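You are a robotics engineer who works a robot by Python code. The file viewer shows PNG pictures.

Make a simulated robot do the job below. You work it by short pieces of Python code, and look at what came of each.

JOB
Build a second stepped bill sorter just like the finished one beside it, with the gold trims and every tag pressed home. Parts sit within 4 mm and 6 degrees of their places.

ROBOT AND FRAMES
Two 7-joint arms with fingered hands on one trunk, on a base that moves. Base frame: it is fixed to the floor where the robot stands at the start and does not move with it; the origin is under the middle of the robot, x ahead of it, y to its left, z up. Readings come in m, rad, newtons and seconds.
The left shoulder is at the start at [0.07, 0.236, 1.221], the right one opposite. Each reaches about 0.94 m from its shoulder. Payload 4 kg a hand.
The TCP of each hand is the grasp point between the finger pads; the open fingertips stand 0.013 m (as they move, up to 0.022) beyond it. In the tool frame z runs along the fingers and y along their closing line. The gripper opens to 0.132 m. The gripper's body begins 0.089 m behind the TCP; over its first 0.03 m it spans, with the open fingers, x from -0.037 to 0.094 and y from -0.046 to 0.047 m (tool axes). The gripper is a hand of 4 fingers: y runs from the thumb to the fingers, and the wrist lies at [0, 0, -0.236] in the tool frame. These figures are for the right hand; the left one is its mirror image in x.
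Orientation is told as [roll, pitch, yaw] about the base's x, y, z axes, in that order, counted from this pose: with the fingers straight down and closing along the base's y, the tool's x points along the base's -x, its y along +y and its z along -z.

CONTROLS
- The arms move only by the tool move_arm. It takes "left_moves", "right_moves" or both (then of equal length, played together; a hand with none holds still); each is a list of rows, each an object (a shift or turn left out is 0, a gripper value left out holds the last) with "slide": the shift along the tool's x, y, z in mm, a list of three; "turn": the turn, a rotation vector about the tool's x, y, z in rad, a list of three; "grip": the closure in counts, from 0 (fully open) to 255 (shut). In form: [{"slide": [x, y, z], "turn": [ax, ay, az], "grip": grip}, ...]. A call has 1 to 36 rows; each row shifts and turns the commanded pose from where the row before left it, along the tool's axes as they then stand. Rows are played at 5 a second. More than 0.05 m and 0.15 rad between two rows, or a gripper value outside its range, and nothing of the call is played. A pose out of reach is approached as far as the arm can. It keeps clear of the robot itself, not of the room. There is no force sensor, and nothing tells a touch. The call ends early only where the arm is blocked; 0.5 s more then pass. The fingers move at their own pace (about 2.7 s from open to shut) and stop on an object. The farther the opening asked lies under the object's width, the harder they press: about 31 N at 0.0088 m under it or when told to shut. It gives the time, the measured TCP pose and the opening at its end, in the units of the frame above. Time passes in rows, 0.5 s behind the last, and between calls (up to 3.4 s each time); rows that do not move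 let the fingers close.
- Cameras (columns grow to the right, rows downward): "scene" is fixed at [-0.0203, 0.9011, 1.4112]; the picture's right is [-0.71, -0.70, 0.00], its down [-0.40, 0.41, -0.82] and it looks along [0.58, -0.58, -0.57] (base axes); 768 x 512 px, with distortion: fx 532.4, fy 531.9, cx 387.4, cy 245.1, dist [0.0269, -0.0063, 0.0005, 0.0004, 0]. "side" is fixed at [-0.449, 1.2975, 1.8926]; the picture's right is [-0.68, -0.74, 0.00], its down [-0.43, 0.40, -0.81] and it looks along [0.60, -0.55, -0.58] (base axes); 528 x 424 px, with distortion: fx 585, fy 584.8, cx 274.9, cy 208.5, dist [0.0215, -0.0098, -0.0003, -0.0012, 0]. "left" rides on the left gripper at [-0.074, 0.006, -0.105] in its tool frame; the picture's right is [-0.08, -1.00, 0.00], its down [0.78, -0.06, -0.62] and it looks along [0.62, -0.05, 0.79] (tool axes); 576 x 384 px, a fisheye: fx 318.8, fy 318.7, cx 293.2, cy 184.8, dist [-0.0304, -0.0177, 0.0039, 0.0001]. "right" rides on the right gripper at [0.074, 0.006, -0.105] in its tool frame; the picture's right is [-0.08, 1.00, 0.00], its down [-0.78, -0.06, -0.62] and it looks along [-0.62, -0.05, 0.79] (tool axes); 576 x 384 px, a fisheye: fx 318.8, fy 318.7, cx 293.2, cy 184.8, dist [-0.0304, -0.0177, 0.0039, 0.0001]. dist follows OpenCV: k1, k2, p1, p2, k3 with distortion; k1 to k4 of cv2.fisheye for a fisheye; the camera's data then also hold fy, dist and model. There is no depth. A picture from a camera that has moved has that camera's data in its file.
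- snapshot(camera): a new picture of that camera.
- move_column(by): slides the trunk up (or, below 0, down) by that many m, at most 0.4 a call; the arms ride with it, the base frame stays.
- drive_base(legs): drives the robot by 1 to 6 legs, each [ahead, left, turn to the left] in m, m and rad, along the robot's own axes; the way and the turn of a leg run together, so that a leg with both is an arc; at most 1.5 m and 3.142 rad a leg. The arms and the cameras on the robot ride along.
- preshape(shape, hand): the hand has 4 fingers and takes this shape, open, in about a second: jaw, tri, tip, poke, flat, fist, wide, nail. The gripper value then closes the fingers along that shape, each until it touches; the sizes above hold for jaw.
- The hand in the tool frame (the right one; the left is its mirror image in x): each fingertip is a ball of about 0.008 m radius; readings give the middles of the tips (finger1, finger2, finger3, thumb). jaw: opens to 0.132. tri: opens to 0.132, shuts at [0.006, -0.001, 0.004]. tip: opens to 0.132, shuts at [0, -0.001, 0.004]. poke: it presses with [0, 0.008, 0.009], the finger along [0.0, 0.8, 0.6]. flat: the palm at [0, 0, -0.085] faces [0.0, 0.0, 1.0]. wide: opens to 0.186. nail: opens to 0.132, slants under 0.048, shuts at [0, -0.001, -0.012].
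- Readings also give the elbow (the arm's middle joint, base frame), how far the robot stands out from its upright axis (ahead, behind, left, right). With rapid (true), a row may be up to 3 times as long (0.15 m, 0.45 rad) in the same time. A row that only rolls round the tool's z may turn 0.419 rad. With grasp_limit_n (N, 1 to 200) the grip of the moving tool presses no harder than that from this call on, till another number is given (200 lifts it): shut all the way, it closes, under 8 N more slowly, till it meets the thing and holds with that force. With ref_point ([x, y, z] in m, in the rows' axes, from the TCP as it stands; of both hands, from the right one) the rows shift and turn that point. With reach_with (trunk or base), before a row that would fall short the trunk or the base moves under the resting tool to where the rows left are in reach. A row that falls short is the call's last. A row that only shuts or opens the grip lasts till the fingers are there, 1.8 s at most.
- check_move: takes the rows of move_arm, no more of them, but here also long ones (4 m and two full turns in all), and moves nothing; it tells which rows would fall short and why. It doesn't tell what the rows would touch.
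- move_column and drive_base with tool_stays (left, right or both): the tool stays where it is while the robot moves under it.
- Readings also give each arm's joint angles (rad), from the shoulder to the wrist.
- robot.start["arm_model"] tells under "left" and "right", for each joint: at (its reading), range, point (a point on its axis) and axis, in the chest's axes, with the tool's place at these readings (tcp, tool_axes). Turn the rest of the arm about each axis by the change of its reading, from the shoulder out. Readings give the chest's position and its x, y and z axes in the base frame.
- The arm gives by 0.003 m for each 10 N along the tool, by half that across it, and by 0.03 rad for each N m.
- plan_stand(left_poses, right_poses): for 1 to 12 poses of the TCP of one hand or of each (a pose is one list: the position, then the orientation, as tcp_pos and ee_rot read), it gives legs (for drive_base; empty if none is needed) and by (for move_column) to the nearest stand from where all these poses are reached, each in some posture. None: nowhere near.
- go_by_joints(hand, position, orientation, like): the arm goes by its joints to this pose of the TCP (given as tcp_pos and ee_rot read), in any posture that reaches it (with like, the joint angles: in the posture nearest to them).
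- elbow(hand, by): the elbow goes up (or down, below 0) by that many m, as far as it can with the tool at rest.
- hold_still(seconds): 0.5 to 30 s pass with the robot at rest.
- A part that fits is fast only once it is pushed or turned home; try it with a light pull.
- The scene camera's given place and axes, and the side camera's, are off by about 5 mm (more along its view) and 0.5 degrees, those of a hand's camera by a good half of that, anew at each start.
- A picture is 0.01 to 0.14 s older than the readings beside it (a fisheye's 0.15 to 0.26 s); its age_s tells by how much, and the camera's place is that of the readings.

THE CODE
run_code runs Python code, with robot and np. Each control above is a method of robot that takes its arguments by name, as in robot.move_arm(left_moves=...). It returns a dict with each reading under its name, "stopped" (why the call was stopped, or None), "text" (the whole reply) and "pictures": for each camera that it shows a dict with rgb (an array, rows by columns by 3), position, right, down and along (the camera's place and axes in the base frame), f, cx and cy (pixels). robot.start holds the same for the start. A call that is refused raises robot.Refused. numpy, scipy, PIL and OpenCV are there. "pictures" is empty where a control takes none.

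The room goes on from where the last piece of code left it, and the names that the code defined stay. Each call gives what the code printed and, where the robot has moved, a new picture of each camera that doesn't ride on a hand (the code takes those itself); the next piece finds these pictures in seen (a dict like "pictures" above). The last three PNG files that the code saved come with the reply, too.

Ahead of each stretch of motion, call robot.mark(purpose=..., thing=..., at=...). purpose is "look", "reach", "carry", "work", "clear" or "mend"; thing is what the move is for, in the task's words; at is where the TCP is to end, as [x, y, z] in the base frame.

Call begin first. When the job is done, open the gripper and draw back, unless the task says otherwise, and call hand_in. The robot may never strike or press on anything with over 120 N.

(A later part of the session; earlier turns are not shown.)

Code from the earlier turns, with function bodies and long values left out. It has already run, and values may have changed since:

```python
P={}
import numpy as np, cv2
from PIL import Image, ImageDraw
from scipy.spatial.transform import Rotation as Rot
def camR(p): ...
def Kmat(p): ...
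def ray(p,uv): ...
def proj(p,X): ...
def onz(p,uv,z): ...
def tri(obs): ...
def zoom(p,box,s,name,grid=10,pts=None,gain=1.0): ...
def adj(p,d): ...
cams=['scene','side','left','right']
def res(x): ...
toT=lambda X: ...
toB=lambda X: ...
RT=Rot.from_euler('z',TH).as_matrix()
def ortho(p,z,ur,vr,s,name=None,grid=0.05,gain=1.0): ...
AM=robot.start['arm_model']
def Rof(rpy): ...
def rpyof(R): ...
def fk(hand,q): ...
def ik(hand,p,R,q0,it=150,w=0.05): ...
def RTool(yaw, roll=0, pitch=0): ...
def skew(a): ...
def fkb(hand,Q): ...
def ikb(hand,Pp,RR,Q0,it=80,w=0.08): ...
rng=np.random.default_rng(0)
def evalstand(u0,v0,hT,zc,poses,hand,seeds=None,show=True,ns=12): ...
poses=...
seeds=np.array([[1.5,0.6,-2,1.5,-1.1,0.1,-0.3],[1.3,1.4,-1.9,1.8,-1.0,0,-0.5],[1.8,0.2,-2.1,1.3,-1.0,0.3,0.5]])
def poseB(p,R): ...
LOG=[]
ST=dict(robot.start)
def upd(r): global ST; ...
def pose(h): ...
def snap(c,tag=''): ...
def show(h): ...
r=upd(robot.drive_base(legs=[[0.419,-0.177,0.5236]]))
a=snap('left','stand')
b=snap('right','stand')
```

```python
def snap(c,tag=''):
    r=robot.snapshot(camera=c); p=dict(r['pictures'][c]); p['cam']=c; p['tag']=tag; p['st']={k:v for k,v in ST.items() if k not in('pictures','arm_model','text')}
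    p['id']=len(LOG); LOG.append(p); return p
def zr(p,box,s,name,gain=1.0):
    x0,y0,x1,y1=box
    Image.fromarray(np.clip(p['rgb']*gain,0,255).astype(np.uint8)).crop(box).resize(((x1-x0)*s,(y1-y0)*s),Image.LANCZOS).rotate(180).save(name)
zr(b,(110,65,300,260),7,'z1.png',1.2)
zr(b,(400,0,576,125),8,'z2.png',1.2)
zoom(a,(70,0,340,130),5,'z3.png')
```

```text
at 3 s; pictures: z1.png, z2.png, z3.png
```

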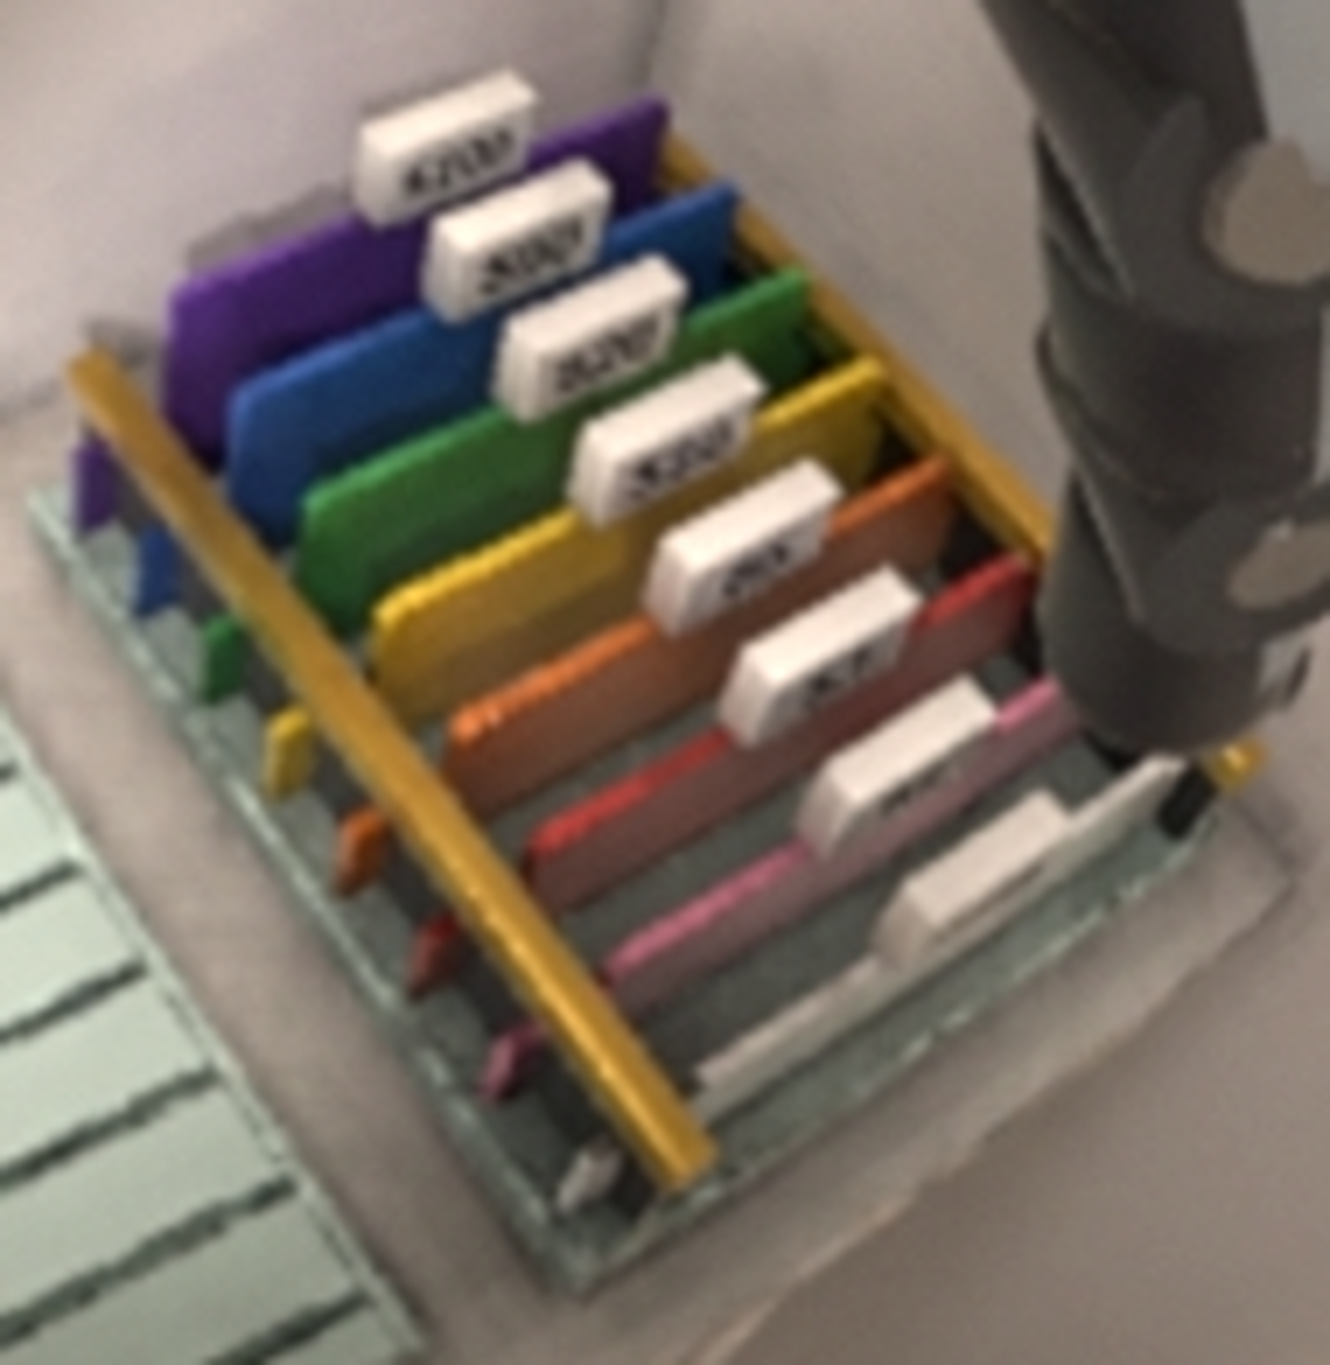

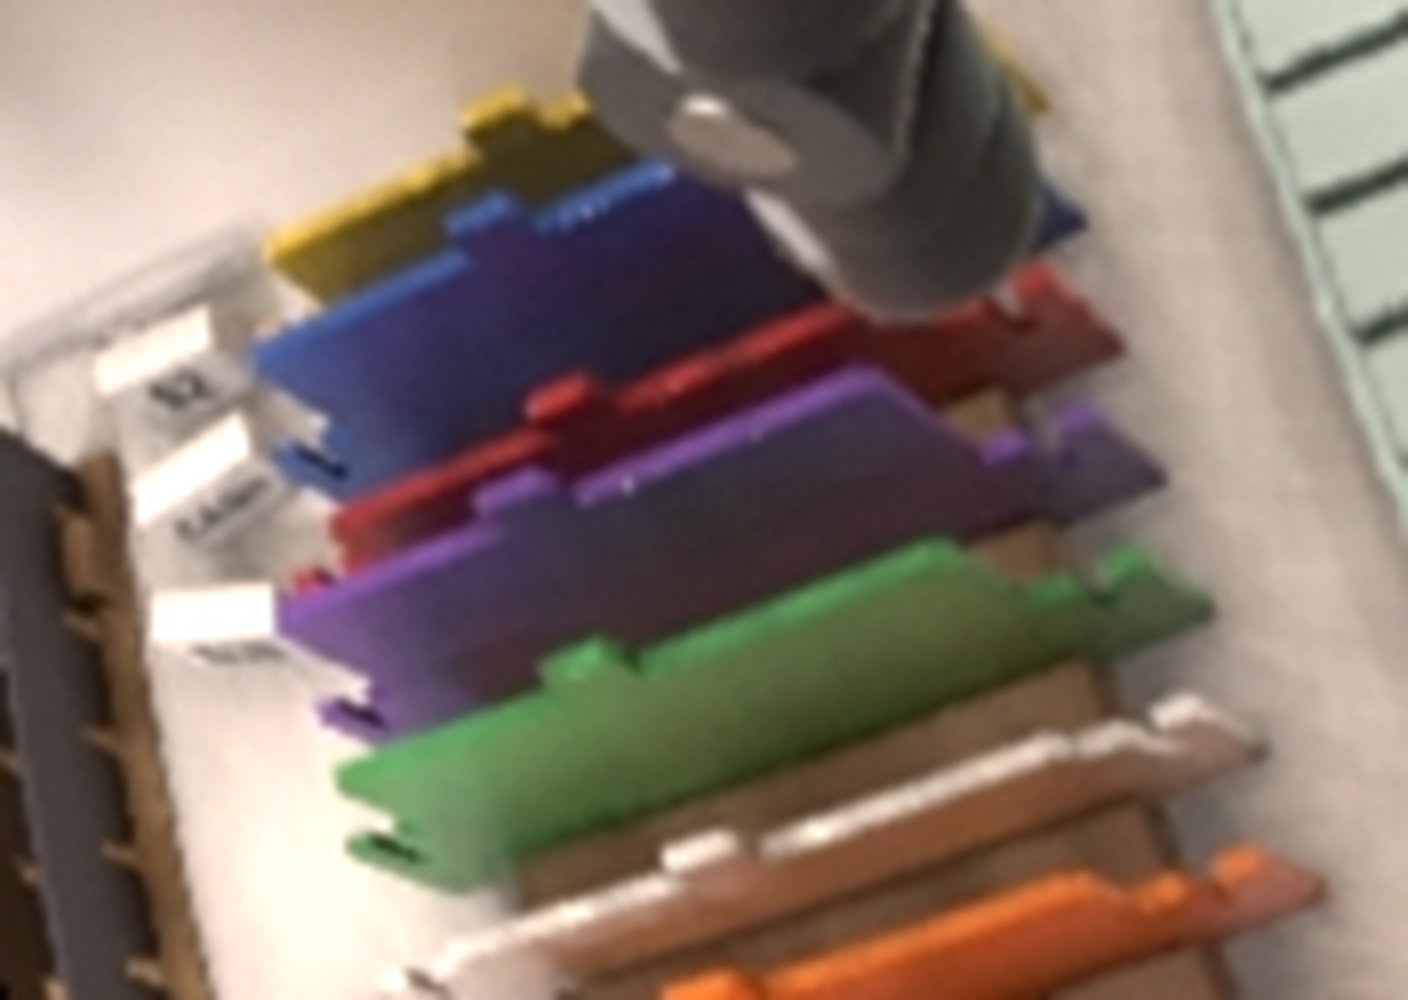

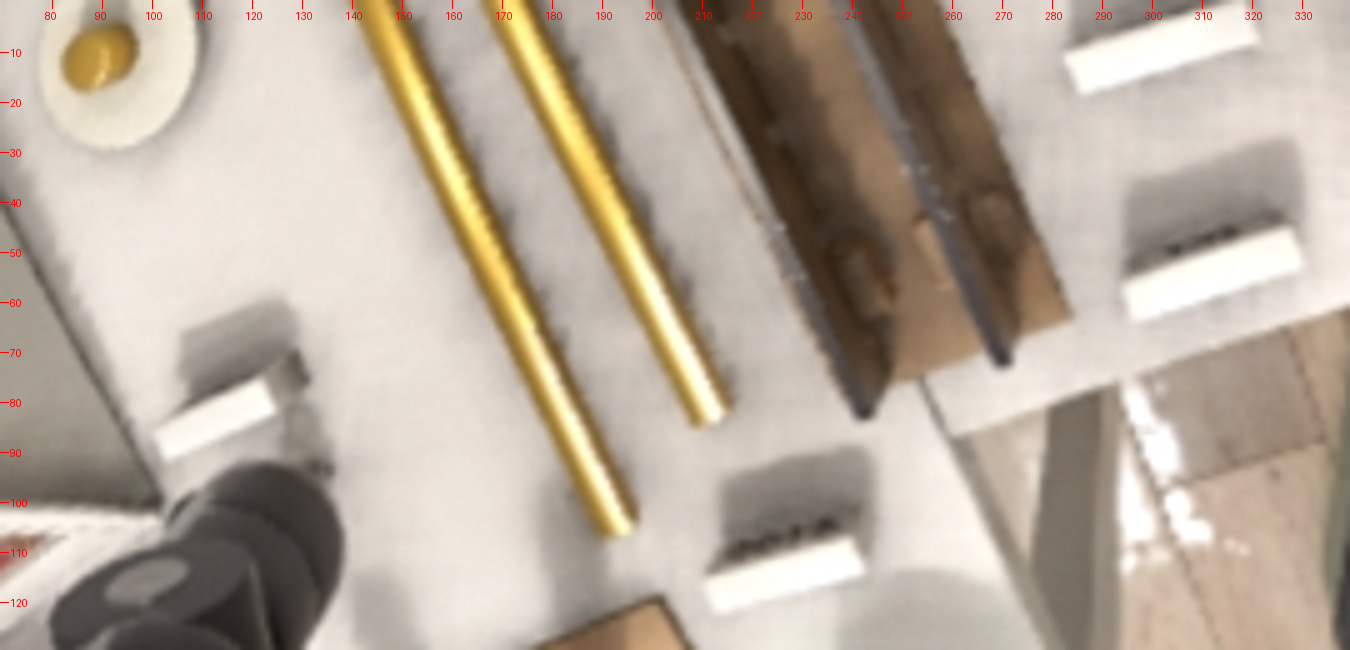

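```python
from scipy.spatial.transform import Slerp
from scipy.interpolate import CubicSpline
CMD={h:pose(h) for h in('left','right')}
def rows_from(p0,R0_,seq):
    rows=[]; p,R=p0,R0_
    for s in seq:
        p1,R1=s[0],s[1]
        row={'slide':[float(x) for x in np.round(1000*R.T@(p1-p),3)],'turn':[float(x) for x in np.round(Rot.from_matrix(R.T@R1).as_rotvec(),6)]}
        if len(s)>2 and s[2] is not None: row['grip']=int(round(s[2]))
        rows.append(row); p,R=p1,R1
    return rows
def path(start,way,step=0.04,rstep=0.13,blend=0.03,n=None,ease=True,grip=None):
    """way: list of (p,R). Polyline with rounded corners, resampled with gentle start and end."""
    pts=[start]+list(way)
    Pp=np.array([w[0] for w in pts]); 
    L=np.array([max(np.linalg.norm(Pp[i+1]-Pp[i])/step,np.linalg.norm(Rot.from_matrix(pts[i][1].T@pts[i+1][1]).as_rotvec())/rstep,1e-6) for i in range(len(pts)-1)])
    s=np.r_[0,np.cumsum(L)]; sl=Slerp(s,Rot.from_matrix([w[1] for w in pts]))
    def pos(t):
        q=np.array([np.interp(t,s,Pp[:,k]) for k in range(3)])
        for i in range(1,len(pts)-1):
            b=min(blend/step,L[i-1]/2,L[i]/2)
            if b>1e-6 and abs(t-s[i])<b:
                A=Pp[i]+(Pp[i-1]-Pp[i])*b/L[i-1]; B=Pp[i]+(Pp[i+1]-Pp[i])*b/L[i]; w=(t-s[i]+b)/(2*b)
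                q=(1-w)**2*A+2*w*(1-w)*Pp[i]+w*w*B
        return q
    if n is None: n=int(np.ceil(s[-1]+(1.0 if (ease and s[-1]>1) else 0)))
    n=max(n,1)
    wts=np.ones(n)
    if ease and n>=3: wts[0]=wts[-1]=0.5
    ts=np.minimum(np.cumsum(wts)/wts.sum()*s[-1],s[-1])
    return [[pos(t),sl([t]).as_matrix()[0],grip if i==0 else None] for i,t in enumerate(ts)]
def mv(left=None,right=None,check=False,quiet=False,**kw):
    n=max(len(left or []),len(right or [])); args={}
    for h,seq in(('left',left),('right',right)):
        if seq:
            seq=list(seq)+[[seq[-1][0],seq[-1][1],None]]*(n-len(seq))
            args[h+'_moves']=rows_from(*CMD[h],seq)
    if check:
        r=robot.check_move(**args); print(r['text']); return r
    r=upd(robot.move_arm(**args,**kw))
    for h,seq in(('left',left),('right',right)):
        if seq:
            CMD[h]=(seq[-1][0],seq[-1][1])
            p,R=pose(h)
            if not quiet: show(h); print('   err mm',np.round(1000*(p-CMD[h][0]),1),'deg',np.round(np.degrees(Rot.from_matrix(R@CMD[h][1].T).as_rotvec()),2),'rows',n,'t',ST['time'])
    return r
CAMT={'left':np.array([-0.074,0.006,-0.105]),'right':np.array([0.074,0.006,-0.105])}
Rv=RTool(90,roll=18)
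pv=np.array([0.555,0.49,0.975])-Rv@CAMT['right']; print(pv, Rv@np.array([-0.62,-0.05,0.79]), pv+Rv@[0,0,-0.236])
rs=path(CMD['right'],[(np.array([0.555,0.60,0.98]),RTool(85,roll=12)),(pv,Rv)])
ls=path(CMD['left'],[(np.array([0.25,0.79,1.0]),RTool(180))])
print(len(ls),len(rs))
mv(left=ls,check=True); mv(right=rs,check=True)
ls2=ls+path(ls[-1][:2],[(np.array([0.29,0.795,0.88]),RTool(180)),(np.array([0.29,0.795,0.98]),RTool(180)),(np.array([0.53,0.886,0.98]),RTool(180)),(np.array([0.53,0.886,0.88]),RTool(180))],step=0.048)
print(len(ls2)); mv(left=ls2,check=True)
```

```text
[0.561  0.5928 0.898 ] [ 0.05    0.8338 -0.5597] [0.561  0.5199 1.1225]
17 7
every row is in reach
left fingertips at the last pose, as now bent (base frame): [[0.595, 0.455, 0.996], [0.614, 0.441, 0.996], [0.633, 0.428, 0.996], [0.7, 0.564, 0.997]]
every row is in reach
right fingertips at the last pose, as now bent (base frame): [[0.726, 0.188, 0.888], [0.739, 0.206, 0.895], [0.752, 0.224, 0.902], [0.861, 0.12, 0.896]]
31
left hand would fall short: row 27, 28, 29, 30 (row 27: joint 1, 2 at its end (1 is at the shoulder); short by 0.044 m and 0.0 rad; another posture of the arm reaches the last pose; with reach_with the robot looks for a place from which the rows are in reach)
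left fingertips at the last pose, as now bent (base frame): [[0.88, 0.373, 0.876], [0.899, 0.36, 0.876], [0.918, 0.346, 0.876], [0.985, 0.482, 0.877]]
at 3 s; pictures: scene, side
```

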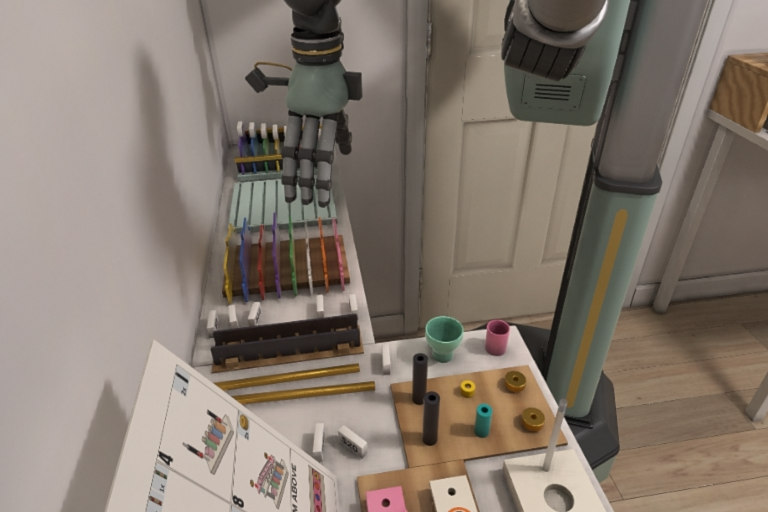

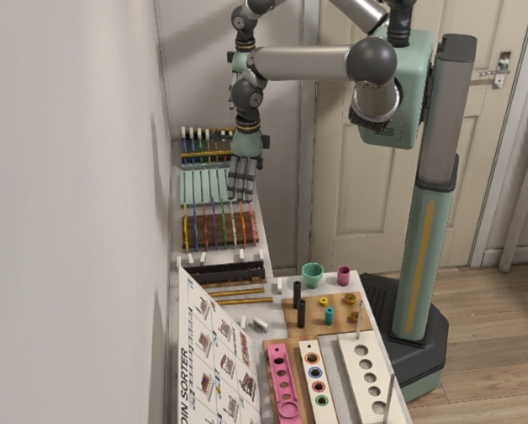

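```python
def chest(): return toT(ST['chest position']), RT.T@np.array(ST['chest axes']).T
def ikT(hand,p,R,seed,w=0.08):
    c,Rc_=chest(); Q,e,pts,m=ikb(hand,np.array([Rc_.T@(p-c)]),np.array([Rc_.T@R]),np.array([seed],float),w=w); return Q[0],e[0]
def fkT(hand,q):
    c,Rc_=chest(); t,R,pts,_=fk(hand,q); return Rc_@t+c,Rc_@R,pts@Rc_.T+c
q0=np.array(ST['left_joint angles']); print(fkT('left',q0)[0])
for tgt,yaw,seed in [((0.20,0.76,1.03),150,[1.9,1.1,-2.0,1.8,-1.3,0.3,-1.0]),((0.25,0.79,1.0),180,[1.9,1.0,-2.1,1.7,-1.3,0.3,-0.4]),((0.16,0.72,1.05),110,[2.2,1.3,-2.3,2.0,-1.2,0.4,-1.7])]:
    q1,e=ikT('left',np.array(tgt),RTool(yaw),seed); print('target',tgt,np.round(q1,2),e)
    for t in np.linspace(0,1,9):
        p,R,pts=fkT('left',q0+(q1-q0)*t); print('  ',np.round(p,3),np.round(R[:,2],2),'elb',np.round(pts[3],2),'wr',np.round(pts[5],2))
```

```text
[0.1394 0.6965 1.0801]
target (0.2, 0.76, 1.03) [ 2.71  1.16 -2.57  2.03 -1.47  0.38 -0.97] 0.014512398926850058
   [0.139 0.696 1.08 ] [ 0. -0. -1.] elb [-0.03  0.46  1.45] wr [0.14 0.7  1.32]
   [0.12  0.691 1.056] [ 0.17  0.01 -0.98] elb [-0.08  0.43  1.39] wr [0.08 0.69 1.29]
   [0.134 0.688 1.023] [ 0.33 -0.01 -0.94] elb [-0.11  0.43  1.32] wr [0.06 0.69 1.25]
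   [0.172 0.689 0.994] [ 0.44 -0.06 -0.89] elb [-0.11  0.45  1.26] wr [0.07 0.7  1.21]
   [0.218 0.693 0.978] [ 0.49 -0.12 -0.87] elb [-0.1   0.49  1.23] wr [0.1  0.72 1.18]
   [0.255 0.699 0.974] [ 0.45 -0.17 -0.88] elb [-0.08  0.54  1.22] wr [0.15 0.74 1.18]
   [0.27  0.712 0.979] [ 0.35 -0.17 -0.92] elb [-0.06  0.57  1.25] wr [0.19 0.75 1.2 ]
   [0.255 0.735 0.998] [ 0.2  -0.1  -0.97] elb [-0.04  0.59  1.29] wr [0.21 0.76 1.23]
   [0.209 0.765 1.034] [ 0.02  0.02 -1.  ] elb [-0.02  0.58  1.35] wr [0.2  0.76 1.27]
target (0.25, 0.79, 1.0) [ 2.34  1.08 -2.28  1.92 -1.45  0.31 -0.39] 2.0007147265999526e-16
   [0.139 0.696 1.08 ] [ 0. -0. -1.] elb [-0.03  0.46  1.45] wr [0.14 0.7  1.32]
   [0.122 0.697 1.054] [ 0.16  0.01 -0.99] elb [-0.07  0.44  1.39] wr [0.08 0.7  1.29]
   [0.134 0.699 1.019] [ 0.31 -0.01 -0.95] elb [-0.1   0.44  1.33] wr [0.06 0.7  1.24]
   [0.169 0.703 0.987] [ 0.41 -0.06 -0.91] elb [-0.11  0.47  1.27] wr [0.07 0.72 1.2 ]
   [0.213 0.709 0.965] [ 0.45 -0.12 -0.88] elb [-0.1   0.51  1.23] wr [0.11 0.74 1.17]
   [0.254 0.717 0.955] [ 0.43 -0.17 -0.89] elb [-0.07  0.55  1.22] wr [0.15 0.76 1.16]
   [0.278 0.73  0.955] [ 0.33 -0.18 -0.93] elb [-0.04  0.59  1.24] wr [0.2  0.77 1.17]
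   [0.278 0.754 0.968] [ 0.18 -0.12 -0.98] elb [-0.01  0.62  1.28] wr [0.23 0.78 1.2 ]
   [0.25 0.79 1.  ] [ 0. -0. -1.] elb [0.02 0.62 1.33] wr [0.25 0.79 1.24]
target (0.16, 0.72, 1.05) [ 2.97  1.32 -2.57  2.15 -1.47  0.4  -1.73] 0.1317276955249954
   [0.139 0.696 1.08 ] [ 0. -0. -1.] elb [-0.03  0.46  1.45] wr [0.14 0.7  1.32]
   [0.118 0.691 1.066] [ 0.17  0.04 -0.98] elb [-0.08  0.42  1.39] wr [0.08 0.68 1.3 ]
   [0.131 0.688 1.041] [ 0.33  0.04 -0.94] elb [-0.11  0.41  1.32] wr [0.05 0.68 1.26]
   [0.168 0.691 1.021] [ 0.46  0.02 -0.89] elb [-0.12  0.43  1.26] wr [0.06 0.69 1.23]
   [0.215 0.697 1.014] [ 0.53 -0.02 -0.85] elb [-0.11  0.47  1.23] wr [0.09 0.7  1.21]
   [0.255 0.705 1.019] [ 0.53 -0.05 -0.85] elb [-0.1   0.51  1.22] wr [0.13 0.72 1.22]
   [0.277 0.715 1.032] [ 0.47 -0.05 -0.88] elb [-0.08  0.54  1.23] wr [0.17 0.73 1.24]
   [0.273 0.731 1.053] [ 0.37  0.02 -0.93] elb [-0.06  0.56  1.27] wr [0.19 0.73 1.27]
   [0.242 0.752 1.084] [ 0.24  0.13 -0.96] elb [-0.06  0.55  1.32] wr [0.19 0.72 1.31]
at 3 s; pictures: none, as the robot has not moved
```

```python
def simpath(hand,seq,q=None,dz=0,w=0.0):
    q=np.array(ST[hand+'_joint angles']) if q is None else q
    c,Rc_=chest(); c=c+[0,0,dz]
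    for s_ in seq:
        Q,e,pts,m=ikb(hand,np.array([Rc_.T@(s_[0]-c)]),np.array([Rc_.T@s_[1]]),np.array([q]),it=20,w=w); q=Q[0]
        print(np.round(s_[0],3),np.round(q,2),round(e[0],4),'elb',np.round(Rc_@pts[0,3]+c,2))
    return q
pv=np.array([0.535,0.49,0.975])-Rv@CAMT['right']
rs=path(CMD['right'],[(np.array([0.54,0.61,0.98]),RTool(85,roll=12)),(pv,Rv)])
for dz in (0,0.06):
    for w in (0,0.03): print(dz,w); simpath('right',rs[1::2]+rs[-1:],dz=dz,w=w)
```

```text
0 0
[0.543 0.644 1.066] [ 2.19  0.05 -1.8   1.71 -1.26  0.51  1.55] 0.0 elb [0.76 0.43 1.42]
[0.541 0.616 0.993] [ 2.1   0.1  -1.84  1.98 -1.14  0.21  1.57] 0.0 elb [0.78 0.44 1.39]
[0.541 0.597 0.917] [ 1.98  0.08 -1.96  2.11 -1.06 -0.11  1.58] 0.0 elb [0.78 0.46 1.35]
[0.541 0.593 0.898] [ 1.95  0.06 -2.    2.13 -1.04 -0.19  1.57] 0.0 elb [0.78 0.46 1.34]
0 0.03
[0.543 0.644 1.066] [ 2.21  0.04 -1.82  1.72 -1.23  0.52  1.56] 0.0 elb [0.76 0.43 1.42]
[0.541 0.616 0.993] [ 2.12  0.1  -1.87  1.98 -1.11  0.22  1.58] 0.0 elb [0.78 0.43 1.4 ]
[0.541 0.597 0.917] [ 2.    0.07 -1.98  2.11 -1.04 -0.1   1.58] 0.0 elb [0.78 0.46 1.36]
[0.541 0.593 0.898] [ 1.96  0.06 -2.    2.13 -1.03 -0.19  1.58] 0.0 elb [0.78 0.46 1.34]
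0.06 0
[0.543 0.644 1.066] [ 2.09  0.04 -1.85  1.75 -1.2   0.38  1.59] 0.0 elb [0.76 0.45 1.45]
[0.541 0.616 0.993] [ 2.    0.07 -1.93  1.97 -1.09  0.08  1.57] 0.0 elb [0.78 0.46 1.41]
[0.541 0.597 0.917] [ 1.87  0.03 -2.07  2.06 -1.   -0.24  1.54] 0.0 elb [0.78 0.47 1.37]
[0.541 0.593 0.898] [ 1.84  0.02 -2.1   2.06 -0.97 -0.31  1.53] 0.0 elb [0.77 0.48 1.36]
0.06 0.03
[0.543 0.644 1.066] [ 2.1   0.03 -1.87  1.75 -1.18  0.39  1.6 ] 0.0 elb [0.76 0.45 1.45]
[0.541 0.616 0.993] [ 2.01  0.06 -1.94  1.97 -1.07  0.08  1.58] 0.0 elb [0.78 0.46 1.42]
[0.541 0.597 0.917] [ 1.87  0.03 -2.06  2.06 -1.   -0.24  1.54] 0.0 elb [0.78 0.47 1.37]
[0.541 0.593 0.898] [ 1.82  0.03 -2.09  2.06 -0.99 -0.32  1.52] 0.0 elb [0.78 0.48 1.35]
at 3 s; pictures: none, as the robot has not moved
```

```python
robot.mark(purpose='reach',thing='the dividers of the bill sorter',at=list(toB(CMD['left'][0])))
r=upd(robot.move_column(by=0.05,tool_stays='both')); show('left'); show('right'); print(ST['chest position'])
CMD={h:pose(h) for h in('left','right')}
mid=(np.array([0.545,0.615,0.985]),RTool(80,roll=12))
robot.mark(purpose='look',thing='the finished bill sorter and the empty base',at=list(toB(pv)))
mv(right=path(CMD['right'],[mid]))
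b1=snap('right','mid')
zr(b1,(0,0,576,384),2,'z1.png',1.1)
```

```text
left T [0.1372 0.6985 1.0791] rpyT [-0.06  0.11 64.68] gap 0.1318 q [0.197, 2.208, -0.222, 2.271, -1.15, 0.475, -2.473] elb [-0.04  0.48  1.47]
right T [0.5434 0.6638 1.1205] rpyT [-0.23  0.06 64.56] gap 0.132 q [2.187, -0.019, -1.845, 1.536, -1.307, 0.625, 1.553] elb [0.74 0.44 1.47]
[0.447, -0.0644, 1.2713]
right T [0.5464 0.6138 0.9877] rpyT [  2.35 -11.63  79.52] gap 0.132 q [2.049, 0.087, -1.97, 2.018, -1.025, 0.077, 1.649] elb [0.78 0.45 1.42]
   err mm [ 1.4 -1.2  2.7] deg [-0.14  0.26 -0.21] rows 5 t 6.7
at 7 s; pictures: scene, side, z1.png
```

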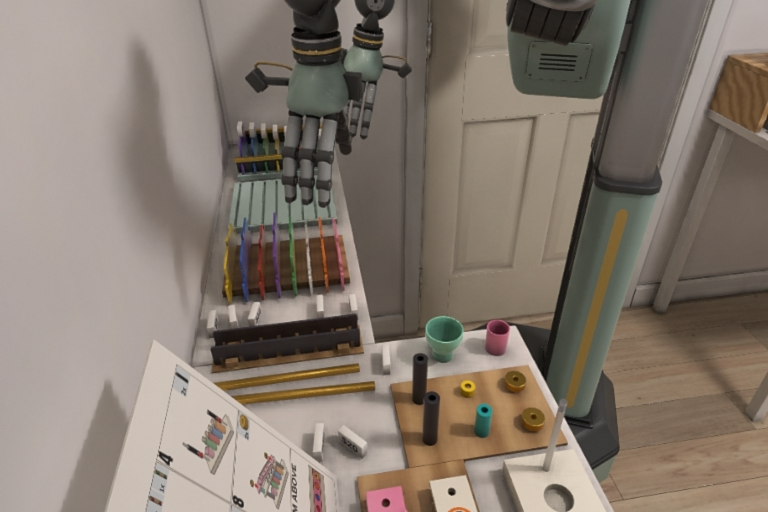

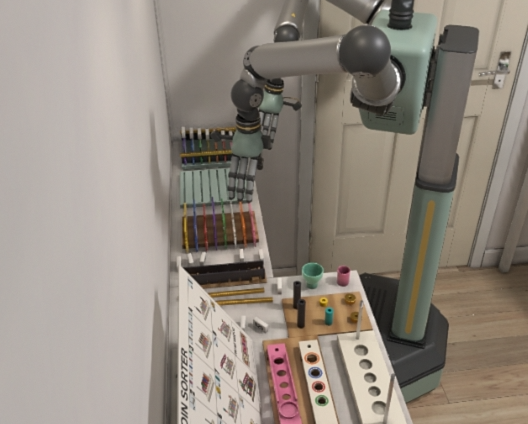

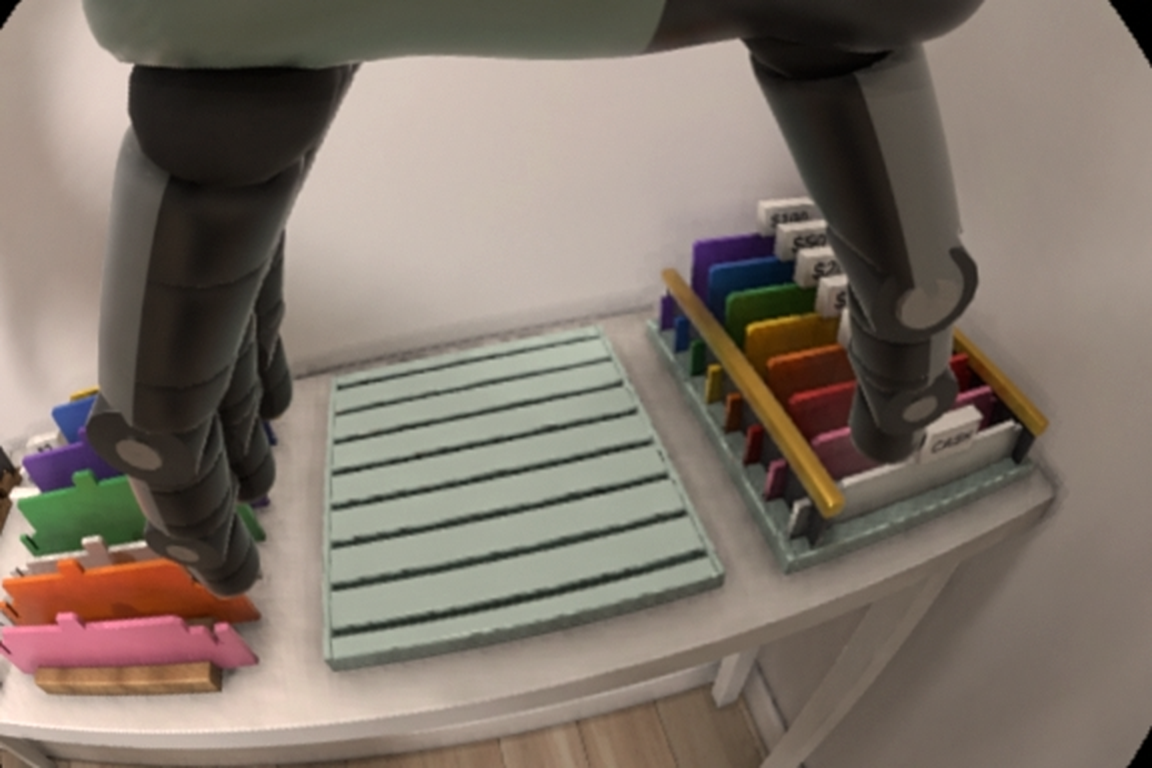

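```python
def rect(p,o,e1,e2,r1,r2,s,gain=1.0):
    a_=np.arange(r1[0],r1[1],1/s); b_=np.arange(r2[1],r2[0],-1/s); A,B=np.meshgrid(a_,b_)
    X=np.array(o)+A.reshape(-1,1)*np.array(e1)+B.reshape(-1,1)*np.array(e2)
    uv=proj(p,toB(X)).astype(np.float32)
    im=cv2.remap(p['rgb'],uv[:,0].reshape(A.shape),uv[:,1].reshape(A.shape),cv2.INTER_LANCZOS4)
    return np.clip(im*gain,0,255).astype(np.uint8)
tiles=[]
for p in (P['right'],b,b1):
    tiles.append(np.vstack([rect(p,(0.761,0.682+0.028*k,0.862+0.0043*k),(1,0,0),(0,0,1),(-0.035,0.035),(-0.02,0.02),4000,1.3) for k in range(7,-1,-1)]))
Image.fromarray(np.hstack(tiles)).save('z1.png')
for p in (P['left'],a,P['right'],b,b1):
    h=p['cam']; Rt=Rof(p['st'][h+'_ee_rot']); print(h,Rt.T@(p['position']-p['st'][h+'_tcp_pos']),(camR(p)@Rt).ravel())
```

```text
Traceback (most recent call last):
  File "code15", line 13, in <module>
    h=p['cam']; Rt=Rof(p['st'][h+'_ee_rot']); print(h,Rt.T@(p['position']-p['st'][h+'_tcp_pos']),(camR(p)@Rt).ravel())
      ~^^^^^^^
KeyError: 'cam'
at 7 s; pictures: z1.png
```

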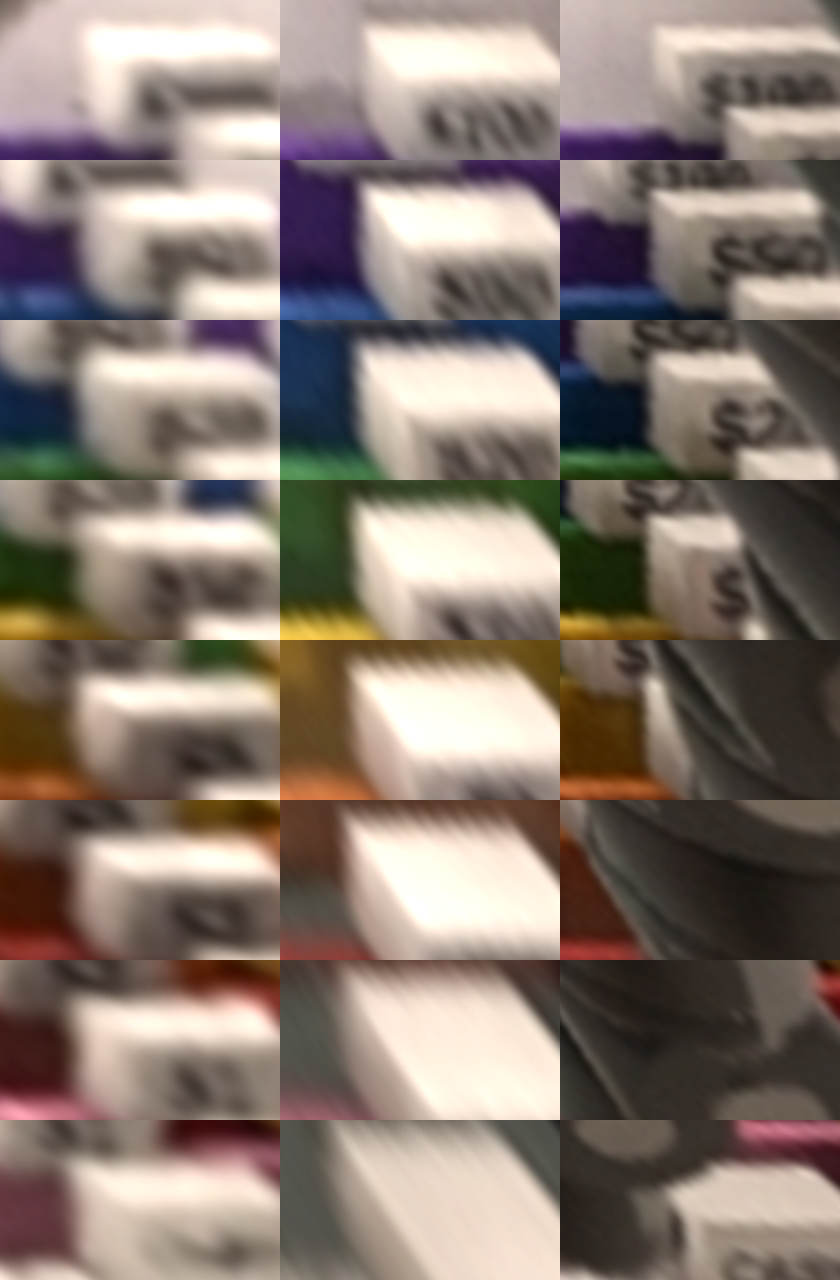

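```python
Rm=RTool(61,roll=12,pitch=-8)
pm=np.array([0.53,0.505,1.035])-Rm@CAMT['right']; print(pm)
mv(right=path(CMD['right'],[(pm,Rm)]))
b2=snap('right','mid2')
zr(b2,(110,80,400,310),5,'z1.png',1.2)
for p in (LOG[2],a,LOG[3],b,b1,b2):
    h=p['cam']; Rt=Rof(p['st'][h+'_ee_rot']); print(h,Rt.T@(p['position']-p['st'][h+'_tcp_pos']),(camR(p)@Rt).ravel())
print(robot.snapshot(camera='right').keys())
```

```text
[0.5832 0.5873 0.9517]
right T [0.5847 0.5876 0.9536] rpyT [ -1.2  -14.15  61.81] gap 0.132 q [2.0, 0.061, -2.018, 2.091, -1.133, -0.038, 2.026] elb [0.78 0.46 1.41]
   err mm [1.5 0.3 1.9] deg [-0.12  0.16 -0.17] rows 4 t 8.2
left [-0.0735  0.0066 -0.1054] [-0.0776 -0.997  -0.0002  0.7852 -0.061  -0.6163  0.6144 -0.048   0.7875]
left [-0.0736  0.0068 -0.1061] [-0.0772 -0.997  -0.0018  0.785  -0.0597 -0.6166  0.6147 -0.049   0.7873]
right [ 0.0735  0.0052 -0.1067] [-0.0755  0.9971  0.0013 -0.7844 -0.0586 -0.6174 -0.6156 -0.0476  0.7866]
right [ 0.0731  0.0049 -0.1057] [-0.0767  0.9971 -0.0009 -0.7858 -0.061  -0.6155 -0.6137 -0.0465  0.7882]
right [ 0.0745  0.0046 -0.1053] [-0.0775  0.997  -0.0003 -0.7851 -0.0612 -0.6164 -0.6145 -0.0476  0.7875]
right [ 0.0732  0.0041 -0.1051] [-0.0779  0.997   0.0006 -0.784  -0.0609 -0.6178 -0.6159 -0.0486  0.7863]
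dict_keys(['stopped', 'text', 'taken', 'pictures'])
at 8 s; pictures: scene, side, z1.png
```

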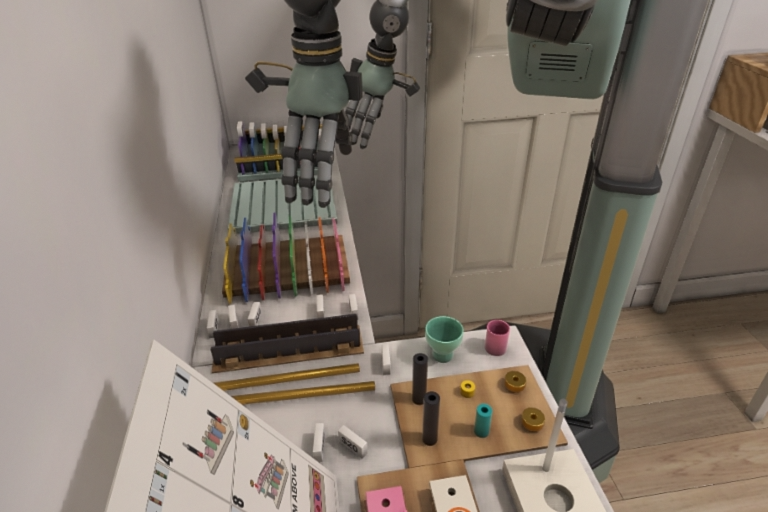

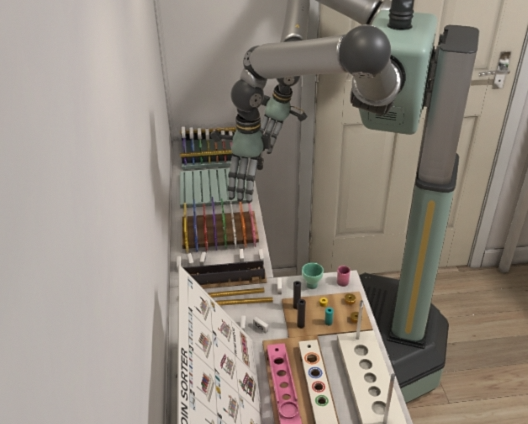

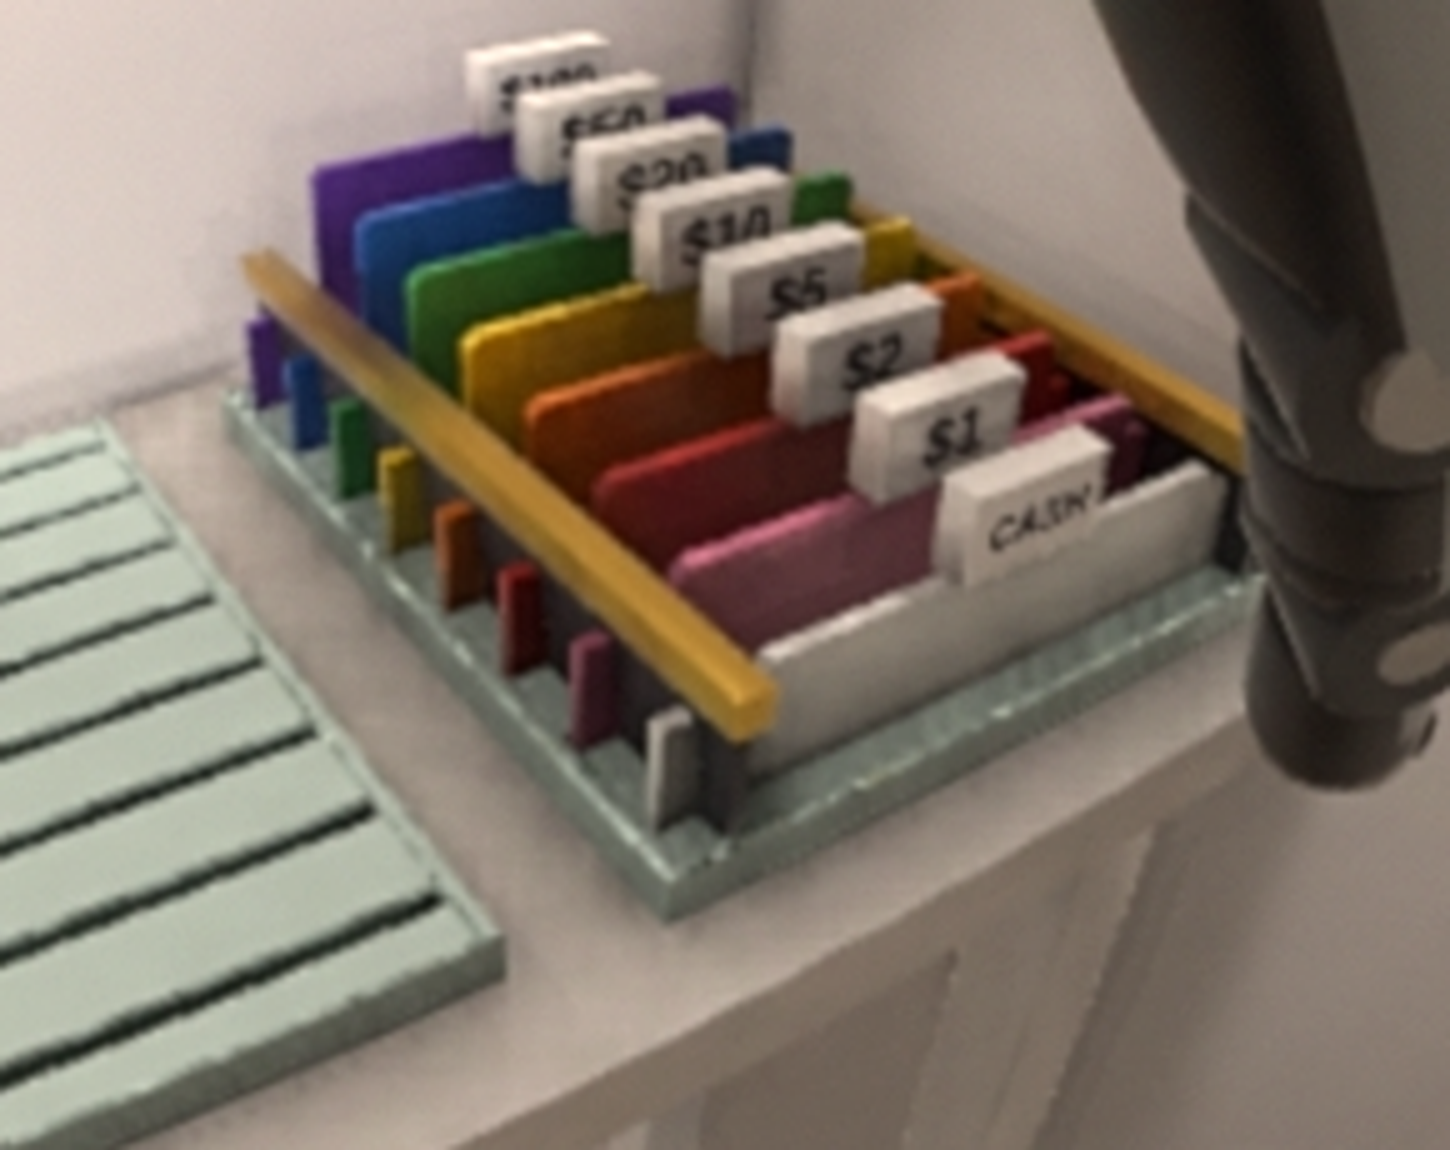

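```python
mv(right=path(CMD['right'],[(pv,Rv)]))
tgt=np.array([0.25,0.79,1.0]); q1,e=ikT('left',tgt,RTool(180),[1.9,1.0,-2.1,1.7,-1.3,0.3,-0.4]); print(q1,e)
robot.mark(purpose='reach',thing='purple divider',at=list(toB([0.29,0.795,0.87])))
pb=poseB(tgt,RTool(180))
r=upd(robot.go_by_joints(hand='left',position=[float(x) for x in pb[:3]],orientation=[float(x) for x in pb[3:]],like=[float(x) for x in q1]))
print(r['text']); show('left'); show('right')
CMD['left']=(tgt,RTool(180))
a1=snap('left','overrack'); b3=snap('right','view'); s1=snap('scene'); d1=snap('side')
zoom(a1,(0,0,576,384),2,'z1.png',grid=50); zr(b3,(0,0,576,384),2,'z2.png',1.1)
```

```text
right T [0.5414 0.5925 0.9001] rpyT [  0.29 -18.11  89.83] gap 0.132 q [1.895, 0.017, -2.121, 2.098, -0.937, -0.288, 1.555] elb [0.77 0.47 1.37]
   err mm [ 0.4 -0.4  2.1] deg [ 0.11  0.27 -0.08] rows 5 t 9.8
[ 2.1524  1.1186 -2.1917  1.9249 -1.4042  0.1976 -0.382 ] 3.5455002045545235e-16
time: 15.3
left_tcp_pos: [0.6571, 0.503, 0.9997]
left_ee_rot: [0.002, 0.0, 2.526]
left_finger_gap: 0.1318
left_shape: jaw
left_fingertips: [[-0.0238, 0.0744, 0.0047], [0.0, 0.0736, 0.0052], [0.0232, 0.0738, 0.0053], [0.0005, -0.0761, 0.0043]]
left_joint angles: [2.117, 1.136, -2.129, 1.932, -1.44, 0.183, -0.386]
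left_elbow: [0.3732, 0.5143, 1.3437]
right_tcp_pos: [0.7835, 0.175, 0.8999]
right_ee_rot: [0.005, -0.316, 0.957]
right_finger_gap: 0.132
right_shape: jaw
right_fingertips: [[0.0223, 0.0745, 0.0045], [-0.0005, 0.0735, 0.0056], [-0.0226, 0.0737, 0.0052], [0.0001, -0.0758, 0.0045]]
right_joint angles: [1.906, 0.009, -2.129, 2.1, -0.925, -0.286, 1.562]
right_elbow: [0.8994, -0.0509, 1.3689]
trunk travel left (down, up): [-0.75, 0.19]
robot x, y, heading: [0.4428, -0.0656, 0.517]
stands out: [0.551, 0.288, 0.621, 0.304]
chest position: [0.4468, -0.0641, 1.2715]
chest axes: [[0.8694, 0.4941, -0.0033], [-0.4941, 0.8694, -0.0017], [0.002, 0.0031, 1.0]]
left T [0.2498 0.7889 0.9997] rpyT [  0.11   0.   179.73] gap 0.1318 q [2.117, 1.136, -2.129, 1.932, -1.44, 0.183, -0.386] elb [0.01 0.64 1.34]
right T [0.5414 0.5927 0.8999] rpyT [  0.29 -18.11  89.83] gap 0.132 q [1.906, 0.009, -2.129, 2.1, -0.925, -0.286, 1.562] elb [0.77 0.47 1.37]
at 15 s; pictures: scene, side, z1.png, z2.png
```

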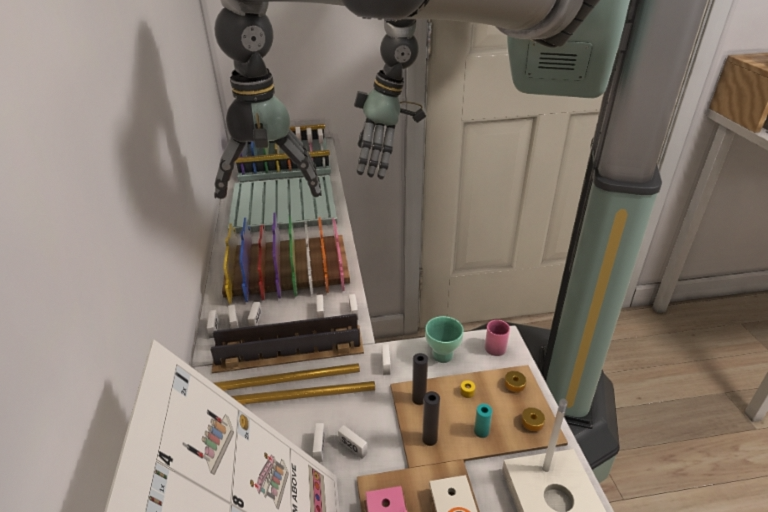

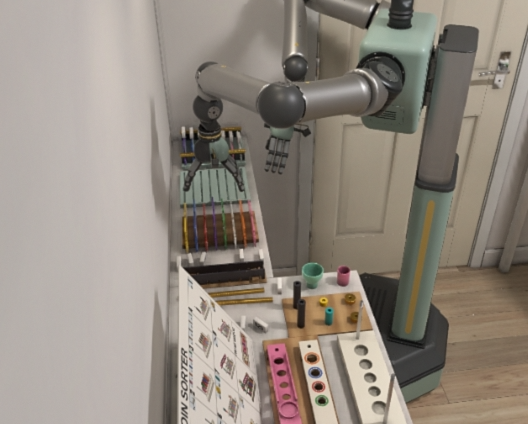

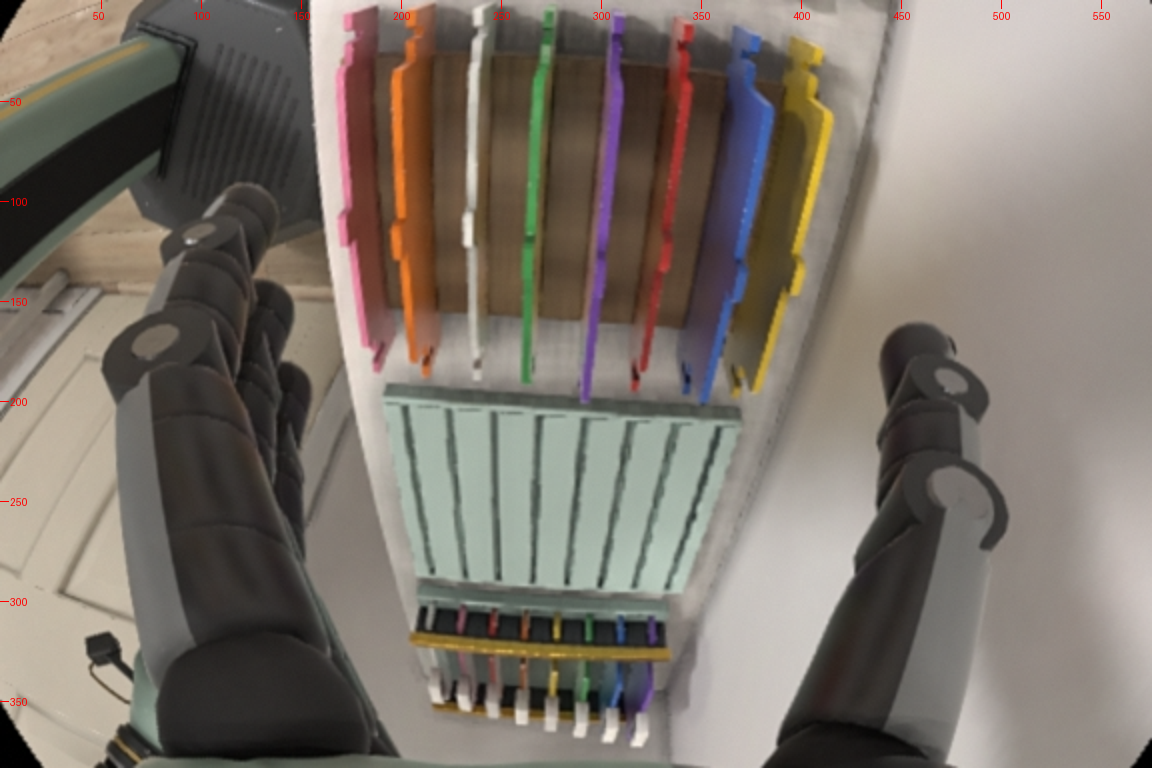

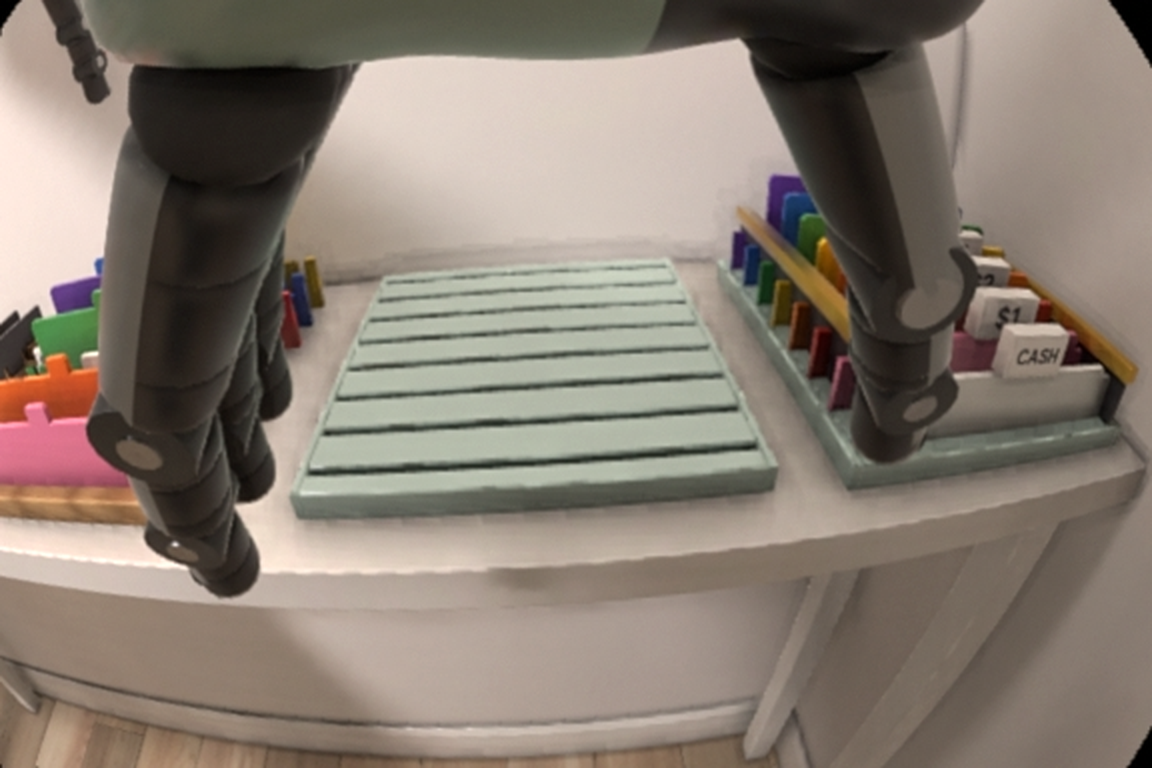

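```python
zoom(a1,(180,180,380,320),7,'z1.png')
zoom(b3,(180,115,440,265),6,'z2.png')
zoom(a1,(155,0,425,210),6,'z3.png')
```

```text
at 15 s; pictures: z1.png, z2.png, z3.png
```

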